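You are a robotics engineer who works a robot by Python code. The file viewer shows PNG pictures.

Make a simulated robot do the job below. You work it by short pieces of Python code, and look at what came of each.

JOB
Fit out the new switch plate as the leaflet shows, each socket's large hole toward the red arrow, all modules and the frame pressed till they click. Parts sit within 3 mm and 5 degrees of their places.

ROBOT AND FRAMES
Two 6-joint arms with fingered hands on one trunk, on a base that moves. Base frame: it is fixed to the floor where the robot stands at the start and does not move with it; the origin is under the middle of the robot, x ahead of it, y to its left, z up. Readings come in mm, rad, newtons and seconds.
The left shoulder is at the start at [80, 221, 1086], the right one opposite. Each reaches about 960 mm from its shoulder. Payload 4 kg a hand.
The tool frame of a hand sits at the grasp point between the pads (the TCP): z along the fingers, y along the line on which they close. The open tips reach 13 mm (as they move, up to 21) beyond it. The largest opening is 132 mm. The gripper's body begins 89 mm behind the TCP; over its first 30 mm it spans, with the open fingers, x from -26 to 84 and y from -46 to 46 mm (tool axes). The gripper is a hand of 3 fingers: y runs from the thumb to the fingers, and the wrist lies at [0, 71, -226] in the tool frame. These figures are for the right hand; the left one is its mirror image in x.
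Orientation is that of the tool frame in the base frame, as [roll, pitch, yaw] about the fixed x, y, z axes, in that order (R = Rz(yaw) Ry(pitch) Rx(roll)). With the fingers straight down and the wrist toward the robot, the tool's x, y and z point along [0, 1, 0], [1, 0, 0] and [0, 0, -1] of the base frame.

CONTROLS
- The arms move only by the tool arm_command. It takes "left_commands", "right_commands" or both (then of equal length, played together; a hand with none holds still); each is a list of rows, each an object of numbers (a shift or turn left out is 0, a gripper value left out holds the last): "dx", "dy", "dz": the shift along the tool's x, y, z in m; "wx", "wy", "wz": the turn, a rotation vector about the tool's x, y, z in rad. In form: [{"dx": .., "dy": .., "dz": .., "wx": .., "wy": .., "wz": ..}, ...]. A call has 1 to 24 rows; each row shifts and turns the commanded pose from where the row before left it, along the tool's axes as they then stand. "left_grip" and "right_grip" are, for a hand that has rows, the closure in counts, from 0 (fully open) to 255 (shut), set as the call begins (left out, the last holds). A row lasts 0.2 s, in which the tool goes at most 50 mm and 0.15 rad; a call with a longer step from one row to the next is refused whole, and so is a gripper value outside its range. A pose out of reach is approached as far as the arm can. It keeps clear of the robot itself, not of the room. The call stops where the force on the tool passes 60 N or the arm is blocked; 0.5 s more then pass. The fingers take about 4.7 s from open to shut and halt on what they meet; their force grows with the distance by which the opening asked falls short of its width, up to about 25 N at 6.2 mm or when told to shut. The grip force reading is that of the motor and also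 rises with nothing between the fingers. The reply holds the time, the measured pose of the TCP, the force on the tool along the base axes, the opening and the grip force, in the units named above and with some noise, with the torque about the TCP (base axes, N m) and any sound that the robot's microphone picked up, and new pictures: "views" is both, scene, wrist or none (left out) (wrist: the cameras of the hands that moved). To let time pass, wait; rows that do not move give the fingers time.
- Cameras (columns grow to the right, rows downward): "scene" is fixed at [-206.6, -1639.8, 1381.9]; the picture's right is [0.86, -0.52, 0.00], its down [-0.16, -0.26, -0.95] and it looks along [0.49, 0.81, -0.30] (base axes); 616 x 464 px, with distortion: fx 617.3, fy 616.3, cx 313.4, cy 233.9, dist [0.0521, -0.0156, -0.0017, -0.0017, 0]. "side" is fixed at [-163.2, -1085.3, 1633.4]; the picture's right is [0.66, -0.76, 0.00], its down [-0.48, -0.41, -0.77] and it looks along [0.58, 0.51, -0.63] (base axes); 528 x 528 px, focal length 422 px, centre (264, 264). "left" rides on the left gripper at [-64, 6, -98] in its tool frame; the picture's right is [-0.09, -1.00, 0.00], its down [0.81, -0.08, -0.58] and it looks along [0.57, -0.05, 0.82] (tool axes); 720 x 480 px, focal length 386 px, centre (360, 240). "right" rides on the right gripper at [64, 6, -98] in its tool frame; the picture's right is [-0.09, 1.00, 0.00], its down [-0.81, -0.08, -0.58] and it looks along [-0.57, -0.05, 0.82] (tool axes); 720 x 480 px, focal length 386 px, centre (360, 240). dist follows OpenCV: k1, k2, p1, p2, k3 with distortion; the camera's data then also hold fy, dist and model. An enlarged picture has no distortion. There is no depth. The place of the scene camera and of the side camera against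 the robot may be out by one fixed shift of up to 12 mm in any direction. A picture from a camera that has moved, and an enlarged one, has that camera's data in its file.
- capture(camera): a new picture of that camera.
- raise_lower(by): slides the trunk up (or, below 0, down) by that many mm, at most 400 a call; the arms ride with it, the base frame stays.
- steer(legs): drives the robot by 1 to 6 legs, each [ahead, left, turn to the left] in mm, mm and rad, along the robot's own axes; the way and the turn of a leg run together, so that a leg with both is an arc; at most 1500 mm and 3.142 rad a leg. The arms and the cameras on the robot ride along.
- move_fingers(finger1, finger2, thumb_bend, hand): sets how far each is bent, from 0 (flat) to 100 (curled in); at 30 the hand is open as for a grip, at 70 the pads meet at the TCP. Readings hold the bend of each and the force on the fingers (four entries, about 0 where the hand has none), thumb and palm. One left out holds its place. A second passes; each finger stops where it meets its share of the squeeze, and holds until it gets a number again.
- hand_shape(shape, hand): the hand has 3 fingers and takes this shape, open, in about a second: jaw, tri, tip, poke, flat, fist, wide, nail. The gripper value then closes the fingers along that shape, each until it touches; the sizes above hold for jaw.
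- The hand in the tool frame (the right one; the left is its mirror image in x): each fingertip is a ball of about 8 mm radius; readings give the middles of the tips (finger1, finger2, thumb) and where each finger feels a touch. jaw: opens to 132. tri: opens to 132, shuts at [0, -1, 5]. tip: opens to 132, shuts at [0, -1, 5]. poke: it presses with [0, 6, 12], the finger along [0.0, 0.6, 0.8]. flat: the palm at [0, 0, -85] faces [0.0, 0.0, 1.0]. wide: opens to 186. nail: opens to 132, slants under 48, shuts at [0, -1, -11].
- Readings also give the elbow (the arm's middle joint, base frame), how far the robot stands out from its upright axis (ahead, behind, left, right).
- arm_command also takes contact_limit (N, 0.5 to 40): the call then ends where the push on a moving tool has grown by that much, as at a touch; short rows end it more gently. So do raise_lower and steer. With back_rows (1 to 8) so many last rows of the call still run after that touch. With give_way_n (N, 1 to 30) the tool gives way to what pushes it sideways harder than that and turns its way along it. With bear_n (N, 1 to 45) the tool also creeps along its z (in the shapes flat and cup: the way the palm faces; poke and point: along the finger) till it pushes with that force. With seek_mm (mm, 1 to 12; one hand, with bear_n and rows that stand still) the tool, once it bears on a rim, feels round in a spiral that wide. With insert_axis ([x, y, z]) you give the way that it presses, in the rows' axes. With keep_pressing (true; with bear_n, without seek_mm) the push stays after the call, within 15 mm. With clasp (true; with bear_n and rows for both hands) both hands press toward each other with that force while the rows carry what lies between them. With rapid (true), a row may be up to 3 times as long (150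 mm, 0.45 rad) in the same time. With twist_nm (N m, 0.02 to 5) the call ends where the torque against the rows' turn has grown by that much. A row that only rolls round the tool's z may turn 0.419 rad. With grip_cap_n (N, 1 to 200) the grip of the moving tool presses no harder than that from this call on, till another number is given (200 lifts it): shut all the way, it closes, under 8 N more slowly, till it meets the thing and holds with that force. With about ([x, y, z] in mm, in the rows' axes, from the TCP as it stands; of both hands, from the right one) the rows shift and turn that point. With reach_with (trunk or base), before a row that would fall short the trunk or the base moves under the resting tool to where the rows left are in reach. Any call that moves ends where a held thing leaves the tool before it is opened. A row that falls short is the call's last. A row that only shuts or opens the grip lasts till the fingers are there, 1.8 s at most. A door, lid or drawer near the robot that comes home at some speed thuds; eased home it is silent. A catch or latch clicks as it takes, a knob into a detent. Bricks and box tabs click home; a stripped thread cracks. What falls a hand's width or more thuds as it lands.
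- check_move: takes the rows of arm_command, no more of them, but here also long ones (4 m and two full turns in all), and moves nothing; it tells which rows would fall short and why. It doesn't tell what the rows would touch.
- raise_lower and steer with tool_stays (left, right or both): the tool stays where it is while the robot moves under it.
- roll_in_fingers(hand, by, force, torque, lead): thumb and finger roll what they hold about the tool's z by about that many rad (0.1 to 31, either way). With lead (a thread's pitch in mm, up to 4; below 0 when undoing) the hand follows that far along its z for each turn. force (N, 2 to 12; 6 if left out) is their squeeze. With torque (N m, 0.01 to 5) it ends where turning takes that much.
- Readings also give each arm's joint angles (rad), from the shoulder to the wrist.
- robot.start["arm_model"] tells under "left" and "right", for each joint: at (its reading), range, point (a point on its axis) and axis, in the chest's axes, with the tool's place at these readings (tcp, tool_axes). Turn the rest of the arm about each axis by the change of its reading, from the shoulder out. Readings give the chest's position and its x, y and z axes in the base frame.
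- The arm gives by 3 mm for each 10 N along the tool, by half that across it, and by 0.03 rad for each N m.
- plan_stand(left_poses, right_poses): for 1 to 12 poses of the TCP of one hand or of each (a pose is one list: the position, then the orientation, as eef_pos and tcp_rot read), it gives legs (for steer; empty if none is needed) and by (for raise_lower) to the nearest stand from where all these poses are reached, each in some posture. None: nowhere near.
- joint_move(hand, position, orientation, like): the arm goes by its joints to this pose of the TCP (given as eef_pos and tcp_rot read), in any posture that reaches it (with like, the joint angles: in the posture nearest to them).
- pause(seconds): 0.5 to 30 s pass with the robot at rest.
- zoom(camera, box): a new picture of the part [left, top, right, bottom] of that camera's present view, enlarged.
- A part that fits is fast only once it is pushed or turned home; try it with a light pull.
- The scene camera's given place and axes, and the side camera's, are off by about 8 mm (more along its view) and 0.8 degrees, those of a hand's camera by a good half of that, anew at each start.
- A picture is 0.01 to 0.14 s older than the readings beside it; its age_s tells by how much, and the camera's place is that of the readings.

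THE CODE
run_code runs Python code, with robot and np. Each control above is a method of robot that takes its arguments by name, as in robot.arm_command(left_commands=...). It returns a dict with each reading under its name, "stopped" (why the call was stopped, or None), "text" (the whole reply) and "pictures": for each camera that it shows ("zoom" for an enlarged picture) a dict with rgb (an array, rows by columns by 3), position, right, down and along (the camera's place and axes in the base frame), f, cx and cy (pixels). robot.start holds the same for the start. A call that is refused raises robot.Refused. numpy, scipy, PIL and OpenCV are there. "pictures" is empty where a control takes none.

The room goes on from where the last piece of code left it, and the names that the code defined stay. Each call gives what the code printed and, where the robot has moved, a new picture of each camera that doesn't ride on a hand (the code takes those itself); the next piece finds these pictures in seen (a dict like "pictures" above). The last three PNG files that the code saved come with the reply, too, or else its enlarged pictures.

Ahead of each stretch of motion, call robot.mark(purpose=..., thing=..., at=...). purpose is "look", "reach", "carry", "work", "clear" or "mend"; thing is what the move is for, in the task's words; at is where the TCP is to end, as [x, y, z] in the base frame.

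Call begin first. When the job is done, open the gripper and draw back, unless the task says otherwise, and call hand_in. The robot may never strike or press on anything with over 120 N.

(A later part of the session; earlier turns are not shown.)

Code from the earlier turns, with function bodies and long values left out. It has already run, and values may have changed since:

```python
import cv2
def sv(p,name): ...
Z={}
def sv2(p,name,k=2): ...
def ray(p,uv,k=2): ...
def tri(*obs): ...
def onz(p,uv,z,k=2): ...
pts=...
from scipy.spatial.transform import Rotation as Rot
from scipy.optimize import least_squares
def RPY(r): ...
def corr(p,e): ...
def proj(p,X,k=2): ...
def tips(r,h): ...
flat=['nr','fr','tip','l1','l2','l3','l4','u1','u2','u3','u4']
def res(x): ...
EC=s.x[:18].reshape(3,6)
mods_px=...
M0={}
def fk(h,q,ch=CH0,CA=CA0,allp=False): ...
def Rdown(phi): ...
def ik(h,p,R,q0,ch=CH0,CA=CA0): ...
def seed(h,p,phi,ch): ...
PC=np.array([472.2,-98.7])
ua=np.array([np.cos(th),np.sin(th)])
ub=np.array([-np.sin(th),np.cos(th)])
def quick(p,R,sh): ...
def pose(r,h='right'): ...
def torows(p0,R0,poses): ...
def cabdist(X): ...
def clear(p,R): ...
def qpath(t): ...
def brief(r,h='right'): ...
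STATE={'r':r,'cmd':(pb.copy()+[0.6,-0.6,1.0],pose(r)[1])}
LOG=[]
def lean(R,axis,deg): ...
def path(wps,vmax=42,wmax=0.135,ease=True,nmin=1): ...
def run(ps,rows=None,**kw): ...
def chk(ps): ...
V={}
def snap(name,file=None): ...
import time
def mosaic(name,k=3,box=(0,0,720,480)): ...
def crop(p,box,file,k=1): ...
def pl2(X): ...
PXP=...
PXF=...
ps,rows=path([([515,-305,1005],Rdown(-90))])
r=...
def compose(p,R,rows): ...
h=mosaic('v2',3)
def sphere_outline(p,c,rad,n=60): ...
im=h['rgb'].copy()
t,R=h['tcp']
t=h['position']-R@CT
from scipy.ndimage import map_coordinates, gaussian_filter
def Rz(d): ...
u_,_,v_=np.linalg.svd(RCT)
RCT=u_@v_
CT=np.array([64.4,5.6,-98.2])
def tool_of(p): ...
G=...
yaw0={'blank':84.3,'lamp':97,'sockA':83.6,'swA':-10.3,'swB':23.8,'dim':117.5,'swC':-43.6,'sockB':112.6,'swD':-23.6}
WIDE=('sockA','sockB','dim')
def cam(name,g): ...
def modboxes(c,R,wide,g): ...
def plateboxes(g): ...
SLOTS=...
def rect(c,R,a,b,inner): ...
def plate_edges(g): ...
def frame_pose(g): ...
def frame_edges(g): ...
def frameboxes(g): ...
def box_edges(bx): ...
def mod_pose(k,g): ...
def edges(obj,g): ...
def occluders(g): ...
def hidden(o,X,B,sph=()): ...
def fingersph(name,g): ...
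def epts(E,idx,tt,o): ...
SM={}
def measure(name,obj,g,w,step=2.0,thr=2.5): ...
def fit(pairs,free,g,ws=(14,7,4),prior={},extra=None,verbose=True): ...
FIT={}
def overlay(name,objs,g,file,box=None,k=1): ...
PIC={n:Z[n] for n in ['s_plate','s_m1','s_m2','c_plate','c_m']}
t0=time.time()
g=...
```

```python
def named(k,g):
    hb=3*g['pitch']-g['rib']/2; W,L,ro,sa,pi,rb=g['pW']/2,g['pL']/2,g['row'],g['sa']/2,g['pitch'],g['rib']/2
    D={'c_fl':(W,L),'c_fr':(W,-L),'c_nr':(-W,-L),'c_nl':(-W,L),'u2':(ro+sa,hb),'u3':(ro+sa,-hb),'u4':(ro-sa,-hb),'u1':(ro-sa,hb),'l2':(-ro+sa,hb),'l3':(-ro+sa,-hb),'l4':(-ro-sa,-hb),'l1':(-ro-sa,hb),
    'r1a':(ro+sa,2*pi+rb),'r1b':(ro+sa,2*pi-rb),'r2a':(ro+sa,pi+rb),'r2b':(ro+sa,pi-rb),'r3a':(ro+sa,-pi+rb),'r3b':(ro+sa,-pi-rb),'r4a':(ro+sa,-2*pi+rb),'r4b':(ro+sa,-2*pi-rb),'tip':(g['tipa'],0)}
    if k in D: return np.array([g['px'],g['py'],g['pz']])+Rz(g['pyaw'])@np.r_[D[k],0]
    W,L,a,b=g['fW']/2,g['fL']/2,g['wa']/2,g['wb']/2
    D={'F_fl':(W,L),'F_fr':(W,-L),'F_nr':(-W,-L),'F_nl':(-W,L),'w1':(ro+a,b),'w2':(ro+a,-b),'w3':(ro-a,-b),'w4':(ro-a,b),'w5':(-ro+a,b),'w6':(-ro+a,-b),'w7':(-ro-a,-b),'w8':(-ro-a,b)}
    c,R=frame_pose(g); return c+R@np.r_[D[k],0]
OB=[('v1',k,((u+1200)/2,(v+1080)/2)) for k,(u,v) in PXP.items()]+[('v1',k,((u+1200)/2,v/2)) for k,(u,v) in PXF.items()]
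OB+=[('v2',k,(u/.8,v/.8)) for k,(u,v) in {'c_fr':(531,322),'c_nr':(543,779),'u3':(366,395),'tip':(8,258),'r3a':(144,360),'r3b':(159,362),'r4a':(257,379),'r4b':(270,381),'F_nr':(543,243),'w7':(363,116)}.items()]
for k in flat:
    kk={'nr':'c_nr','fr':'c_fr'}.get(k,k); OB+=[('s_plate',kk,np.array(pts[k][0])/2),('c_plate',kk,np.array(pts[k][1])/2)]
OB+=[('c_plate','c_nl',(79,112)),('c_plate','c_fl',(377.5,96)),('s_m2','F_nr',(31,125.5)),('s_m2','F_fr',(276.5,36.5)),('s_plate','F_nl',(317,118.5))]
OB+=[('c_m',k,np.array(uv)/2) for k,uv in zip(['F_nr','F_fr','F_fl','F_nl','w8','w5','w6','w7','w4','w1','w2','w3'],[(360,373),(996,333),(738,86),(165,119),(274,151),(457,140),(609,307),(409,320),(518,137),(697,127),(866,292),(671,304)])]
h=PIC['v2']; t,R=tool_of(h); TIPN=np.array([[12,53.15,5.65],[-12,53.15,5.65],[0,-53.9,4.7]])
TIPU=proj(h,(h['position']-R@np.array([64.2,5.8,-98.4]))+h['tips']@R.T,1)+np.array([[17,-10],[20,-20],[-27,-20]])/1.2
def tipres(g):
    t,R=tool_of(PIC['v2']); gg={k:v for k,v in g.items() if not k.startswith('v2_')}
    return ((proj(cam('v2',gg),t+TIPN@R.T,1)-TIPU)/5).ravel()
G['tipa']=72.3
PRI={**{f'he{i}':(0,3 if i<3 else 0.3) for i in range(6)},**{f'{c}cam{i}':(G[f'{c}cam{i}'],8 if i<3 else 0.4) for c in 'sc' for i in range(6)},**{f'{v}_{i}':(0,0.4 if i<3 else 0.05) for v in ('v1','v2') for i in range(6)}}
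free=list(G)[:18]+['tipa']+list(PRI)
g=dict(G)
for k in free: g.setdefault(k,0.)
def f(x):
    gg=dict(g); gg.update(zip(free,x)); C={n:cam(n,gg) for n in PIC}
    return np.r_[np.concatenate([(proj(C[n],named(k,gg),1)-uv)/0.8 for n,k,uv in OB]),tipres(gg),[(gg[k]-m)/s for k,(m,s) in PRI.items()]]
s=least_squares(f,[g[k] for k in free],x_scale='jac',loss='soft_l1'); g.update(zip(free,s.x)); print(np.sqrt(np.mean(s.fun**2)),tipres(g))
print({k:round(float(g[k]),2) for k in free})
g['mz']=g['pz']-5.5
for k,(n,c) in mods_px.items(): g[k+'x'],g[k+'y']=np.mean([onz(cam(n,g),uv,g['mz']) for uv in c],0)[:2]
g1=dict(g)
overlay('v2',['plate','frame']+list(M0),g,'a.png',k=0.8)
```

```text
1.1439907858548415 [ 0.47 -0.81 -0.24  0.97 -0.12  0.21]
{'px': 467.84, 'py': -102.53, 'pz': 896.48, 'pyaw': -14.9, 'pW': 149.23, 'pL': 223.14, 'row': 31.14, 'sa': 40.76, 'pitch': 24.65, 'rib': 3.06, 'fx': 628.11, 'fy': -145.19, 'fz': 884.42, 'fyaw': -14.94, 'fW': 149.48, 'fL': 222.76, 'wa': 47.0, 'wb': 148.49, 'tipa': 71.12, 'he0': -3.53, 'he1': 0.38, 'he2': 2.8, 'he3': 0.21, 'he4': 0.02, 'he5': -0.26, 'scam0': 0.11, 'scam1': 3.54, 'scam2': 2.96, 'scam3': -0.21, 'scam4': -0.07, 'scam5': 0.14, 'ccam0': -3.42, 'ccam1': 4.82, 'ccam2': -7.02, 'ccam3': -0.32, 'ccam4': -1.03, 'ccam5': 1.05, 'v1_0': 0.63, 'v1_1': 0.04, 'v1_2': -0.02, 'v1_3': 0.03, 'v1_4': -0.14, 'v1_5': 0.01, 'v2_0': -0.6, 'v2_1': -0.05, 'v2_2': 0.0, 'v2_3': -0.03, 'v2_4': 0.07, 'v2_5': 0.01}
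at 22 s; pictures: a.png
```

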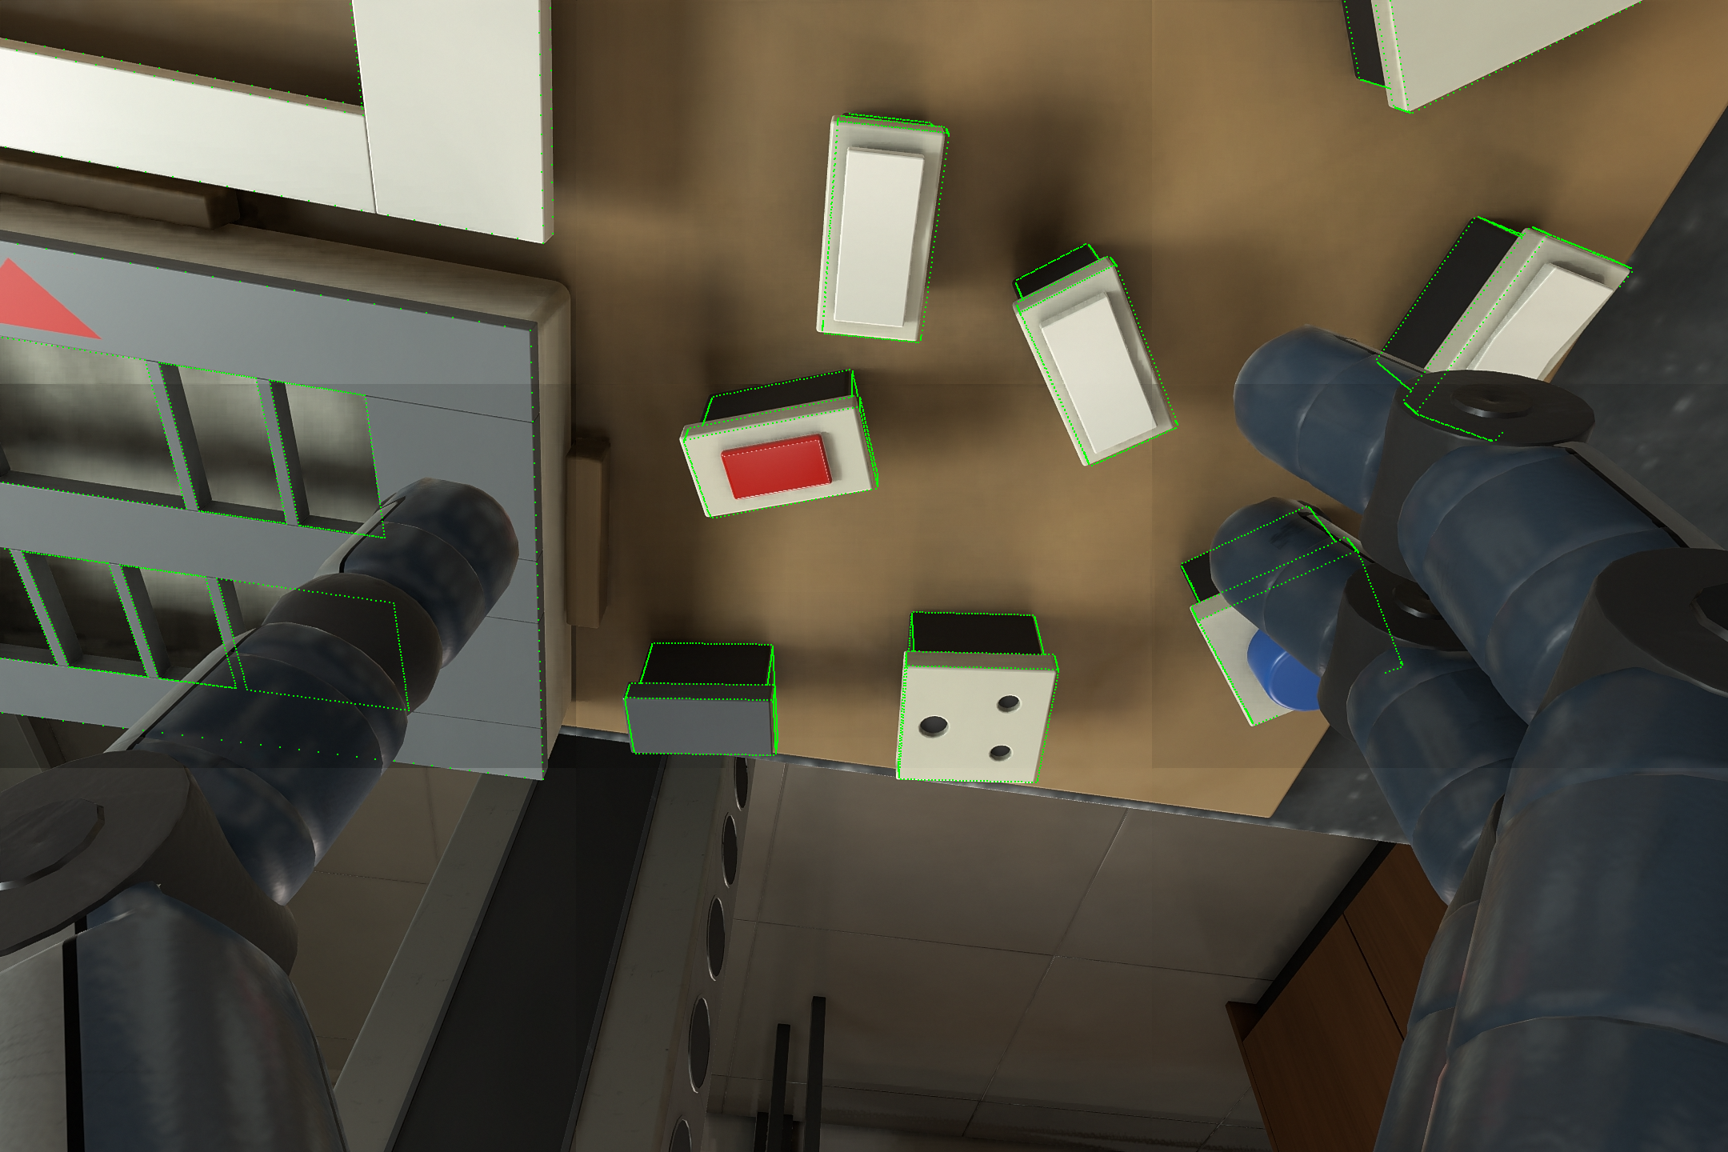

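```python
import inspect
def measure(name,obj,g,w,step=2.0,thr=2.5):
    p=cam(name,g); o=p['position']; E=edges(obj,g); idx=[];tt=[]
    if name not in SM: SM[name]=cv2.GaussianBlur(p['rgb'].astype(np.float32),(0,0),1.0)
    for i,(a,b,n1,n2,rr) in enumerate(E):
        v=o-(a+b)/2; D=np.linalg.norm(v); v/=D
        if (v@n1)*(v@n2)>=0 and not (obj=='plate' and (v@n1)*4*p['f']/D>2*w): continue
        L=np.linalg.norm(b-a); s=np.arange(1.2,L-1.2,max(step,L/40))/L; idx+=[i]*len(s); tt+=list(s)
    idx=np.array(idx);tt=np.array(tt); X,T=epts(E,idx,tt,o); u=proj(p,X,1); d=proj(p,X+T*1e-3,1)-u; d/=np.linalg.norm(d,axis=1)[:,None]; n=np.c_[-d[:,1],d[:,0]]
    Hh,Ww=p['rgb'].shape[:2]; ok=((X-o)@p['along']>30)&(u[:,0]>w+3)&(u[:,0]<Ww-w-3)&(u[:,1]>w+3)&(u[:,1]<Hh-w-3)&~hidden(o,X,occluders(g),fingersph(name,g))
    if ok.sum()==0: return None
    idx,tt,u,n,d=idx[ok],tt[ok],u[ok],n[ok],d[ok]; s=np.arange(-w-1,w+1.01,0.5)
    q=u[:,None,None,:]+n[:,None,None,:]*s[None,:,None,None]+d[:,None,None,:]*np.arange(-2,3)[None,None,:,None]-0.5
    pr=np.stack([map_coordinates(SM[name][...,c],[q[...,1],q[...,0]],order=1).mean(2) for c in range(3)],-1)
    gr=np.linalg.norm(pr[:,2:]-pr[:,:-2],axis=-1); s=s[1:-1]; j=np.argmax(gr*np.exp(-0.5*(s/w)**2),1); ok=(j>0)&(j<len(s)-1); j=np.clip(j,1,len(s)-2); a=np.arange(len(j))
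    g0,g1,g2=gr[a,j-1],gr[a,j],gr[a,j+1]; off=s[j]+0.5*np.clip(0.5*(g0-g2)/(g0-2*g1+g2-1e-9),-1,1); ok&=g1>thr
    if ok.sum()==0: return None
    return dict(name=name,obj=obj,idx=idx[ok],tt=tt[ok],u=(u+n*off[:,None])[ok],n=n[ok])
MODP=[k+c for k in M0 for c in 'xyw']; DIM=['fh','mz','ca','cb','ch','ba','bb','mh']
pairs=[(n,o) for n in ['v1','v2'] for o in ['plate','frame']+list(M0)]+[(n,o) for n in ['s_m1','s_m2','c_m','c_plate'] for o in ['plate','frame']+list(M0) if not (n=='c_m' and o=='sockB')]
freeA=list(G)[:18]+DIM+MODP+list(PRI)
t0=time.time()
g=fit(pairs,freeA,g1,ws=(8,3),prior={**{k:(g1[k],3) for k in freeA},**PRI},extra=tipres)
def show(g,keys): print({k:round(float(g[k]),2) for k in keys})
show(g,freeA); print(time.time()-t0,tipres(g)); print({k:round(float(FIT['sd'][k]),2) for k in ['px','py','pz','mz','he0','he1','he2','he3','he4','he5']})
g2=dict(g)
```

```text
[('v1', 'plate', 365, 0.17), ('v1', 'frame', 394, 0.1), ('v1', 'blank', 94, 0.28), ('v1', 'lamp', 33, 0.12), ('v1', 'swC', 109, 0.18), ('v1', 'sockB', 122, 0.15), ('v1', 'swD', 28, 0.13), ('v2', 'plate', 272, 0.11), ('v2', 'frame', 63, 0.08), ('v2', 'blank', 106, 0.18), ('v2', 'lamp', 98, 0.12), ('v2', 'sockA', 131, 0.3), ('v2', 'swA', 81, 0.16), ('v2', 'swB', 93, 0.17), ('v2', 'dim', 6, 0.31), ('v2', 'sockB', 47, 0.13), ('v2', 'swD', 43, 0.08), ('s_m1', 'plate', 214, 0.18), ('s_m1', 'frame', 107, 0.06), ('s_m1', 'blank', 116, 0.11), ('s_m1', 'lamp', 117, 0.14), ('s_m1', 'sockA', 152, 0.14), ('s_m1', 'swA', 79, 0.14), ('s_m1', 'swB', 91, 0.19), ('s_m1', 'dim', 120, 0.15), ('s_m1', 'swC', 29, 0.15), ('s_m1', 'swD', 6, 0.07), ('s_m2', 'frame', 139, 0.08), ('s_m2', 'lamp', 64, 0.11), ('s_m2', 'swA', 79, 0.15), ('s_m2', 'swB', 87, 0.19), ('s_m2', 'dim', 123, 0.14), ('s_m2', 'swC', 93, 0.18), ('s_m2',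 'sockB', 139, 0.12), ('s_m2', 'swD', 97, 0.14), ('c_m', 'plate', 155, 0.41), ('c_m', 'frame', 386, 0.11), ('c_m', 'lamp', 110, 0.15), ('c_m', 'sockA', 33, 0.35), ('c_m', 'swA', 51, 0.15), ('c_m', 'swB', 91, 0.23), ('c_m', 'dim', 126, 0.21), ('c_m', 'swC', 77, 0.08), ('c_m', 'swD', 96, 0.15), ('c_plate', 'plate', 606, 0.29), ('c_plate', 'frame', 199, 0.13), ('c_plate', 'blank', 104, 0.2), ('c_plate', 'lamp', 109, 0.13), ('c_plate', 'sockA', 154, 0.17), ('c_plate', 'swA', 21, 0.2), ('c_plate', 'swB', 71, 0.18), ('c_plate', 'dim', 78, 0.14)]
{'px': 467.04, 'py': -102.67, 'pz': 896.85, 'pyaw': -14.72, 'pW': 149.47, 'pL': 222.91, 'row': 31.14, 'sa': 41.14, 'pitch': 24.61, 'rib': 2.95, 'fx': 627.35, 'fy': -144.87, 'fz': 884.73, 'fyaw': -14.71, 'fW': 149.57, 'fL': 222.89, 'wa': 46.9, 'wb': 148.89, 'fh': 7.8, 'mz': 890.87, 'ca': 45.22, 'cb': 23.82, 'ch': 7.98, 'ba': 39.78, 'bb': 20.19, 'mh': 29.99, 'blankx': 379.83, 'blanky': -243.49, 'blankw': 84.06, 'lampx': 469.74, 'lampy': -280.21, 'lampw': 96.61, 'sockAx': 373.5, 'sockAy': -328.58, 'sockAw': 83.43, 'swAx': 523.67, 'swAy': -309.48, 'swAw': -10.2, 'swBx': 488.44, 'swBy': -359.97, 'swBw': 23.45, 'dimx': 399.32, 'dimy': -423.87, 'dimw': 117.41, 'swCx': 613.31, 'swCy': -329.26, 'swCw': -42.82, 'sockBx': 570.92, 'sockBy': -430.68, 'sockBw': 112.43, 'swDx': 487.49, 'swDy': -457.58, 'swDw': -22.99, 'he0': -3.71, 'he1': 0.51, 'he2': 2.86, 'he3': 0.36, 'he4': 0.05, 'he5': -0.47, 'scam0': 3.1, 'scam1': 2.44, 'scam2': -1.0, 'scam3': -0.13, 'scam4': -0.17, 'scam5': 0.34, 'ccam0': 1.62, 'ccam1': 4.16, 'ccam2': -7.21, 'ccam3': -0.35, 'ccam4': -1.09, 'ccam5': 1.25, 'v1_0': 0.49, 'v1_1': 0.1, 'v1_2': 0.11, 'v1_3': 0.01, 'v1_4': -0.05, 'v1_5': -0.02, 'v2_0': -0.54, 'v2_1': -0.25, 'v2_2': -0.13, 'v2_3': 0.0, 'v2_4': 0.05, 'v2_5': 0.04}
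9.611497402191162 [ 0.52 -0.51 -0.36  1.31 -0.47 -0.4 ]
{'px': 0.53, 'py': 0.54, 'pz': 0.77, 'mz': 0.78, 'he0': 0.38, 'he1': 0.32, 'he2': 0.53, 'he3': 0.05, 'he4': 0.06, 'he5': 0.1}
at 22 s; pictures: none, as the robot has not moved
```

```python
def above(k,z): return np.array([g[k+'x'],g[k+'y'],z])
ps,rows=path([(above('swB',920),Rdown(g['swBw']-90))],nmin=8)
if chk(ps):
    r=run(ps,right_grip=182); snap('v3'); PIC['v3']=mosaic('v3',3)
    print(tool_of(PIC['v3'])[0]-ps[-1][0])
    overlay('v3',['plate','frame']+list(M0),g,'a.png',k=0.8)
```

```text
8 rows: every row is in reach cab 171
t 24.4 p [ 487.5 -359.7  920.4] phi -66.68 z [-0.0025, 0.0007, -1.0] F [-0.1, -0.3, 0.0] T [0.01, -0.03, 0.03] gap 36.9 gf 0.1 ff [0.0, 0.0, 0.1, 0.0, 0.0, 0.1] stopped None
  tips [[13.0, 26.0, 4.9], [-11.6, 25.8, 4.7], [-0.2, -28.5, 4.4]] q [0.44, 0.288, 0.0, 1.157, 0.48, -1.963, 0.791] trunk [-828.0, 12.0]
  err [-0.94  0.27  0.4 ] [ 0.04  0.14 -0.13]
[-3.84  1.73  0.71]
at 24 s; pictures: scene, side, a.png
```

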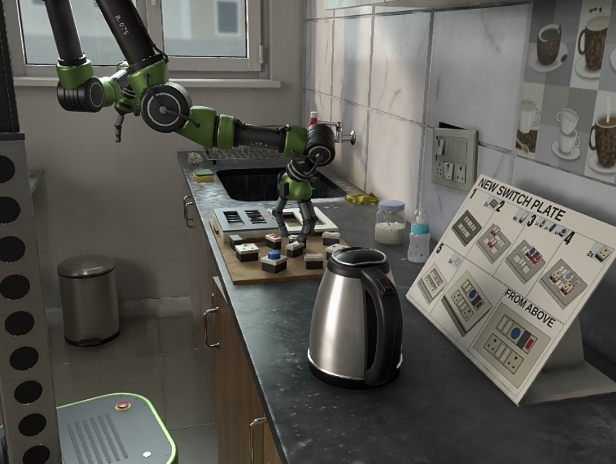

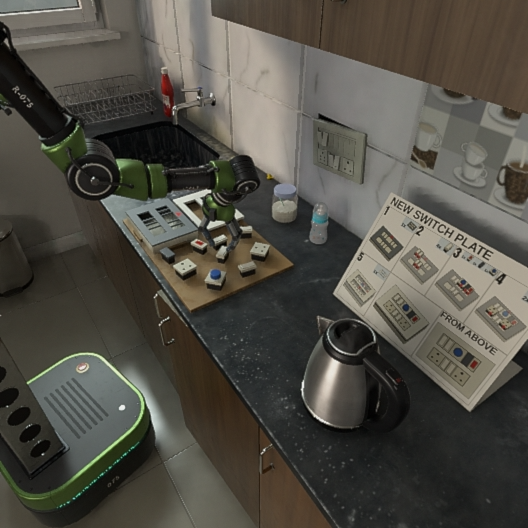

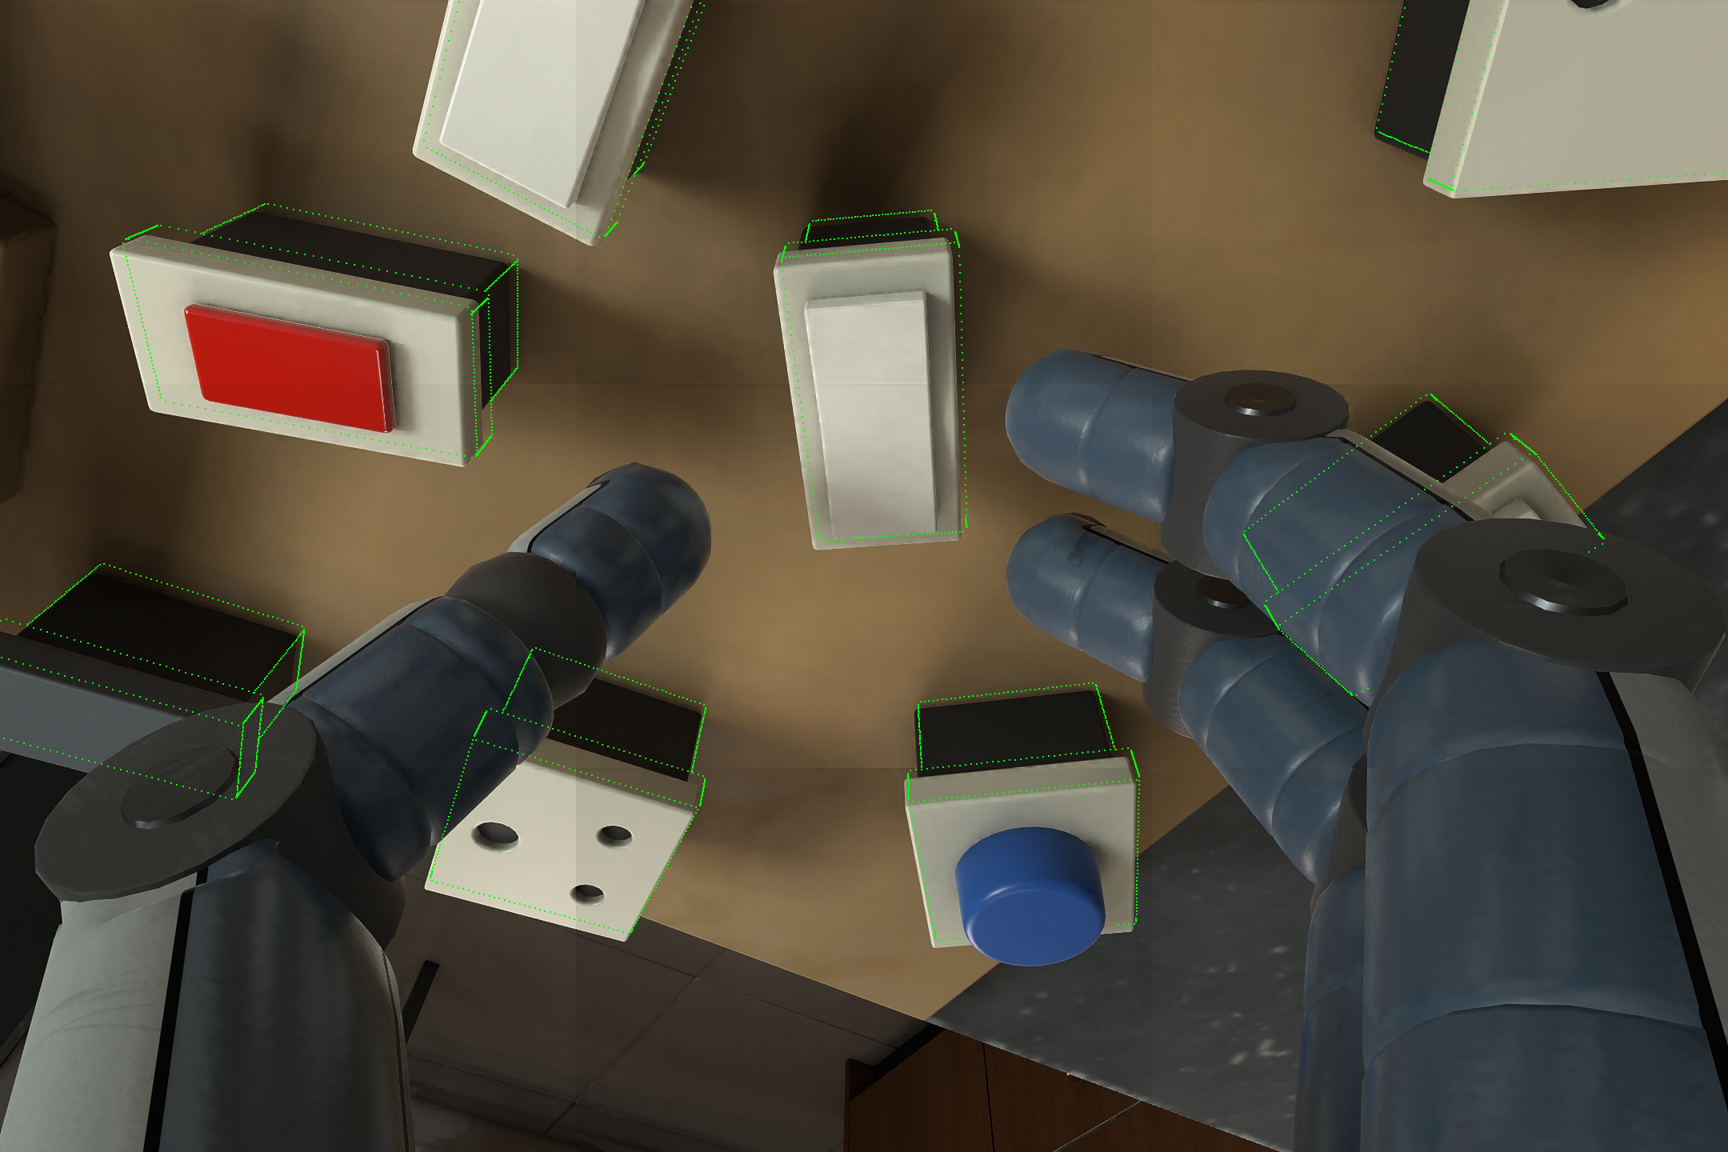

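```python
print(PIC['v3']['position'],PIC['v3']['age_s'])
for i in range(2):
    c=robot.capture(camera='right'); p=c['pictures']['right']; print(p['position'],tool_of(p)[0],p['age_s'],[k for k in c])
z=robot.zoom(camera='right',box=[240,160,480,320])['pictures']['zoom']; print(z['position'])
for n,(tg,rr) in zip(['v1','v2','v3'],LOG):
    t,R=pose(rr); p=PIC[n]; CA=np.array(rr['chest axes']).T
    print(n,'read',t,'pic',tool_of(p)[0],'fk',fk('right',rr['right_joint angles'],np.array(rr['chest position']),CA)[0],'rot',np.degrees(Rot.from_matrix(tool_of(p)[1]@R.T).as_rotvec()),rr['chest position'],rr['chest axes'],rr['robot x, y, heading'])
print(robot.check_move(right_commands=[{'dz':0.0}])['text'], tips(r,'right'))
```

```text
[ 546.2 -338.1 1018.8] 0.041
[ 546.2 -338.1 1018.8] [ 484.6  -358.24  920.71] 0.041 ['stopped', 'text', 'taken', 'pictures']
[ 546.2 -338.1 1018.8] [ 484.6  -358.24  920.71] 0.041 ['stopped', 'text', 'taken', 'pictures']
[ 546.2 -338.1 1018.8]
v1 read [ 546.9 -173.6 1129.2] pic [ 546.29 -173.03 1129.58] fk [ 545.16 -173.52 1130.58] rot [-0.01  0.03  0.02] [1.9, 1.7, 1575.1] [[1.0, 0.0, -0.0018], [0.0, 1.0, -0.0007], [0.0018, 0.0007, 1.0]] [-0.3, -1.0, 0.003]
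v2 read [ 518.5 -307.3 1006.3] pic [ 519.29 -306.36 1005.3 ] fk [ 516.66 -307.13 1006.03] rot [ 0.03 -0.02  0.02] [2.2, 0.5, 1574.5] [[1.0, 0.0, -0.002], [0.0, 1.0, -0.0003], [0.002, 0.0003, 1.0]] [-0.3, -1.0, 0.003]
v3 read [ 487.5 -359.7  920.4] pic [ 484.6  -358.24  920.71] fk [ 483.79 -358.92  919.83] rot [0.09 0.01 0.01] [2.2, 0.4, 1574.5] [[1.0, 0.0, -0.002], [0.0, 1.0, -0.0003], [0.002, 0.0003, 1.0]] [-0.3, -1.0, 0.003]
every row is in reach
right fingertips at the last pose, as now bent (base frame): [[508.0, -378.0, 914.0], [485.0, -388.0, 914.0], [475.0, -334.0, 915.0]] [[ 509.72 -378.43  915.43]
 [ 487.05 -387.98  915.68]
 [ 476.02 -333.6   916.05]]
at 24 s; pictures: scene, side, 076_zoom.png
```

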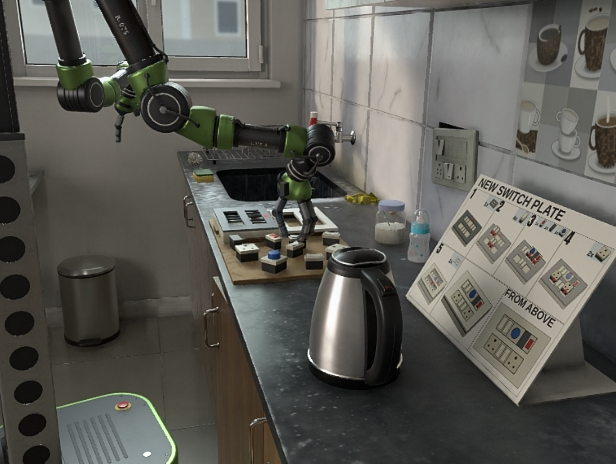

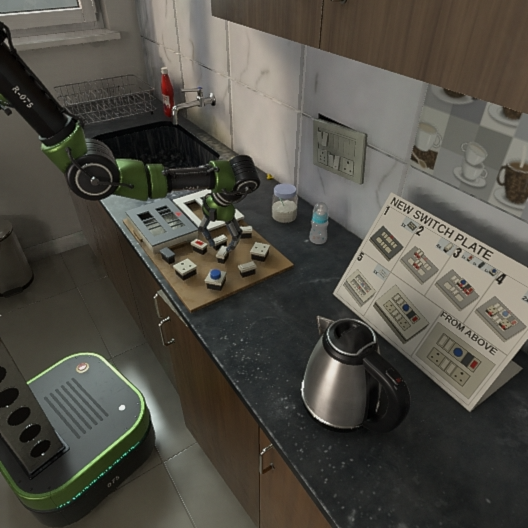

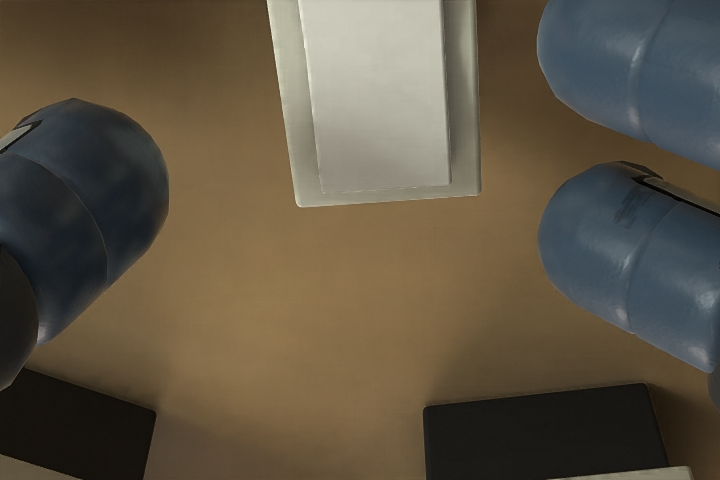

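```python
def ballfit(name,g,rads=(8,8,9),draw=None):
    p=cam(name,{k:v for k,v in g.items() if not k.startswith(name+'_')}); t,R=tool_of(PIC[name]); out=[]
    if name not in SM: SM[name]=cv2.GaussianBlur(p['rgb'].astype(np.float32),(0,0),1.0)
    for tp,rad in zip(PIC[name]['tips'],rads):
        c=t+R@tp; sh=R@(np.array([tp[0],np.sign(tp[1])*(0.42*abs(tp[1])+36),-42])-tp); sh/=np.linalg.norm(sh); x=np.array([0,0,rad],float)
        def outl(x): cc=c+p['right']*x[0]+p['down']*x[1]; return cc,sphere_outline(p,cc,x[2],120)
        for w in (16,8,5):
            cc,X=outl(x); sel=(X-cc)@sh<-0.5; u=proj(p,X,1)[sel]; n=u-proj(p,cc,1); n/=np.linalg.norm(n,axis=1)[:,None]; s=np.arange(-w,w+.1,.5)
            q=u[:,None]+n[:,None]*s[None,:,None]-.5; pr=np.stack([map_coordinates(SM[name][...,k],[q[...,1],q[...,0]],order=1) for k in range(3)],-1)
            j=np.linalg.norm(pr[:,2:]-pr[:,:-2],axis=-1).argmax(1); um=u+n*s[1:-1][j][:,None]
            x=least_squares(lambda x:np.r_[((proj(p,outl(x)[1],1)[sel]-um)*n).sum(1),(x[2]-rad)*3],x,loss='cauchy',f_scale=2).x
        out.append((proj(p,outl(x)[0],1),x))
        if draw is not None:
            for u in proj(p,outl(x)[1],1): cv2.circle(draw,(int(u[0]),int(u[1])),1,(255,255,0),-1)
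    return out
im=PIC['v3']['rgb'].copy()
BF={'v2':ballfit('v2',g),'v3':ballfit('v3',g,draw=im)}
for n in BF: print(n,[b[1] for b in BF[n]])
crop(im,(600,380,1500,900),'a.png',1.5)
def tipres(g):
    o=[]
    for n in BF:
        t,R=tool_of(PIC[n]); gg={k:g[k] for k in g if k[:2]=='he'}
        o+=list(((proj(cam(n,gg),t+PIC[n]['tips']@R.T,1)-np.array([b[0] for b in BF[n]]))/4.5).ravel())
    return np.array(o)
def vprior(n,s=0.6,sr=0.05):
    p=PIC[n]; t,R=tool_of(p); d=(p['tcp'][0]-t)/2; w=np.degrees(Rot.from_matrix(p['tcp'][1]@R.T).as_rotvec())/2
    return {**{f'{n}_{i}':(d[i],s) for i in range(3)},**{f'{n}_{i+3}':(w[i],sr) for i in range(3)}}
for n in ['v1','v2','v3']: PRI.update(vprior(n))
p3=[('v3',o) for o in M0]
g.update({k:m for k,(m,s) in vprior('v3').items()})
g=fit(p3,list(vprior('v3')),g,ws=(14,6),prior=vprior('v3',2,0.2))
pairs+=p3; freeA=list(G)[:18]+DIM+MODP+list(PRI)
g=fit(pairs,freeA,g,ws=(5,3),prior={**{k:(g[k],3) for k in freeA},**PRI},extra=tipres,verbose=False)
show(g,freeA); print(tipres(g))
def tcp_vis(n,g):
    t,R=tool_of(PIC[n]); d=np.array([g[f'{n}_{i}'] for i in range(6)]); dR=Rot.from_rotvec(np.radians(d[3:])).as_matrix(); c=PIC[n]['position']
    return c+d[:3]+dR@(t-c),dR@R
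print(tcp_vis('v3',g)[0],STATE['cmd'][0])
```

```text
v2 [array([-0.59,  0.7 ,  7.5 ]), array([ 0.55, -0.7 ,  7.96]), array([-0.47,  0.43,  9.11])]
v3 [array([-0.27,  1.35,  7.54]), array([ 0.86, -0.17,  8.22]), array([0.13, 0.31, 9.09])]
[('v3', 'blank', 58, 0.19), ('v3', 'lamp', 114, 0.2), ('v3', 'sockA', 56, 0.91), ('v3', 'swA', 48, 0.17), ('v3', 'swB', 89, 0.3), ('v3', 'dim', 67, 0.21), ('v3', 'sockB', 42, 0.19), ('v3', 'swD', 21, 0.33)]
{'px': 467.73, 'py': -103.21, 'pz': 897.81, 'pyaw': -14.76, 'pW': 149.18, 'pL': 222.45, 'row': 31.07, 'sa': 41.07, 'pitch': 24.56, 'rib': 2.95, 'fx': 627.66, 'fy': -145.43, 'fz': 885.71, 'fyaw': -14.74, 'fW': 149.22, 'fL': 222.38, 'wa': 46.79, 'wb': 148.55, 'fh': 7.77, 'mz': 891.84, 'ca': 45.09, 'cb': 23.75, 'ch': 7.96, 'ba': 39.74, 'bb': 20.17, 'mh': 29.9, 'blankx': 380.61, 'blanky': -243.68, 'blankw': 84.05, 'lampx': 470.33, 'lampy': -280.37, 'lampw': 96.61, 'sockAx': 374.27, 'sockAy': -328.54, 'sockAw': 83.31, 'swAx': 524.12, 'swAy': -309.61, 'swAw': -10.2, 'swBx': 488.94, 'swBy': -359.95, 'swBw': 23.44, 'dimx': 399.96, 'dimy': -423.67, 'dimw': 117.35, 'swCx': 613.56, 'swCy': -329.38, 'swCw': -42.84, 'sockBx': 571.21, 'sockBy': -430.52, 'sockBw': 112.37, 'swDx': 487.96, 'swDy': -457.33, 'swDw': -23.01, 'he0': -3.32, 'he1': 0.56, 'he2': 3.07, 'he3': 0.35, 'he4': 0.03, 'he5': -0.43, 'scam0': 4.52, 'scam1': 4.52, 'scam2': -1.54, 'scam3': -0.14, 'scam4': -0.17, 'scam5': 0.3, 'ccam0': 2.79, 'ccam1': 7.25, 'ccam2': -7.08, 'ccam3': -0.36, 'ccam4': -1.08, 'ccam5': 1.22, 'v1_0': 0.71, 'v1_1': -0.3, 'v1_2': 0.33, 'v1_3': 0.0, 'v1_4': -0.04, 'v1_5': -0.01, 'v2_0': -0.56, 'v2_1': -0.38, 'v2_2': 0.53, 'v2_3': 0.01, 'v2_4': 0.04, 'v2_5': 0.05, 'v3_0': 0.97, 'v3_1': -0.77, 'v3_2': -0.83, 'v3_3': -0.06, 'v3_4': -0.02, 'v3_5': -0.05}
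[ 1.4  -0.78 -1.13  2.24  1.15  0.02  0.65 -2.27 -1.76  1.15 -0.19  0.23]
[ 485.58 -359.06  919.89] [ 488.44 -359.97  920.  ]
at 24 s; pictures: a.png
```

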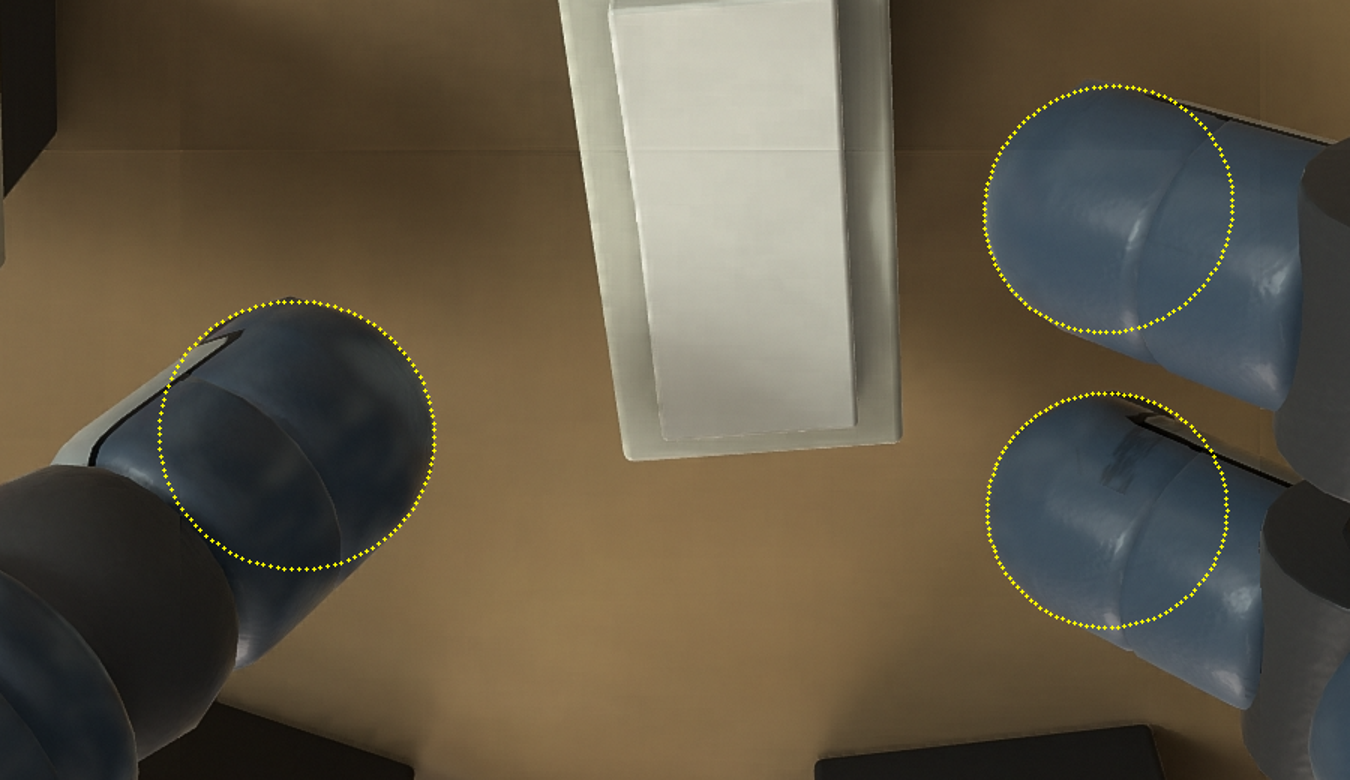

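```python
def grasp_pose(k,phi,dz=1.2):
    R=Rdown(phi); return np.array([g[k+'x'],g[k+'y'],g['mz']+dz])+0.7*R[:,1],R
STATE['cmd']=tcp_vis('v3',g)
pg,Rg=grasp_pose('swB',g['swBw']-90)
ps,rows=path([(pg+[0,0,15],Rg),(pg,Rg)],vmax=9)
r=run(ps)
r=run([STATE['cmd']],right_grip=255,grip_cap_n=12)
snap('v4'); PIC['v4']=mosaic('v4',3); g.update({k:m for k,(m,s) in vprior('v4').items()})
overlay('v4',['plate','frame']+list(M0),g,'a.png',k=0.8)
def zoomat(camn,X,file,half=44):
    p=corr(Z['s_all' if camn=='side' else 'c_all'],np.r_[[g[f'{"s" if camn=="side" else "c"}cam{i}'] for i in range(3)],np.radians([g[f'{"s" if camn=="side" else "c"}cam{i}'] for i in range(3,6)])])
    u=proj(p,X,1).round().astype(int); hx,hy=(half,half) if camn=='side' else (int(half*52/44),int(half*39/44))
    z=robot.zoom(camera=camn,box=[int(u[0]-hx),int(u[1]-hy),int(u[0]+hx),int(u[1]+hy)])['pictures']['zoom']
    if file: sv2(z,file)
    return z
z=zoomat('scene',pg,'b.png')
```

```text
t 25.7 p [ 490.  -361.6  893.8] phi -66.57 z [0.0037, -0.0034, -1.0] F [0.6, -0.4, 0.6] T [0.0, -0.03, -0.02] gap 36.9 gf 0.1 ff [0.0, 0.0, 0.0, 0.1, 0.1, 0.0] stopped None
  tips [[13.0, 26.0, 4.9], [-11.6, 25.8, 4.7], [-0.2, -28.5, 4.4]] q [0.44, 0.326, 0.0, 1.025, 0.461, -1.874, 0.74] trunk [-828.0, 12.0]
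  err [ 0.78 -1.01  0.76] [-0.2  -0.21 -0.  ]
t 27.3 p [ 489.5 -361.6  893.5] phi -66.57 z [0.0018, -0.0042, -1.0] F [0.1, 0.7, 0.4] T [0.0, 0.03, -0.03] gap 20.3 gf 11.9 ff [5.3, 5.2, 0.0, 0.0, 10.5, 0.1] stopped None
  tips [[12.4, 17.8, 5.1], [-12.0, 17.7, 4.5], [-0.6, -17.9, 2.6]] q [0.44, 0.326, 0.0, 1.023, 0.461, -1.874, 0.74] trunk [-828.0, 12.0]
  >> left_mean force: [-0.17, -0.1, 0.13]
  >> right_mean force: [-0.25, 0.08, 0.04]
  >> right_touch: [[12.4, 12.1, 4.5], [-12.1, 12.2, 5.4], [-0.4, -12.2, 4.0]]
  err [ 0.28 -1.01  0.46] [-0.24 -0.1  -0.  ]
at 27 s; pictures: scene, side, a.png, b.png
```

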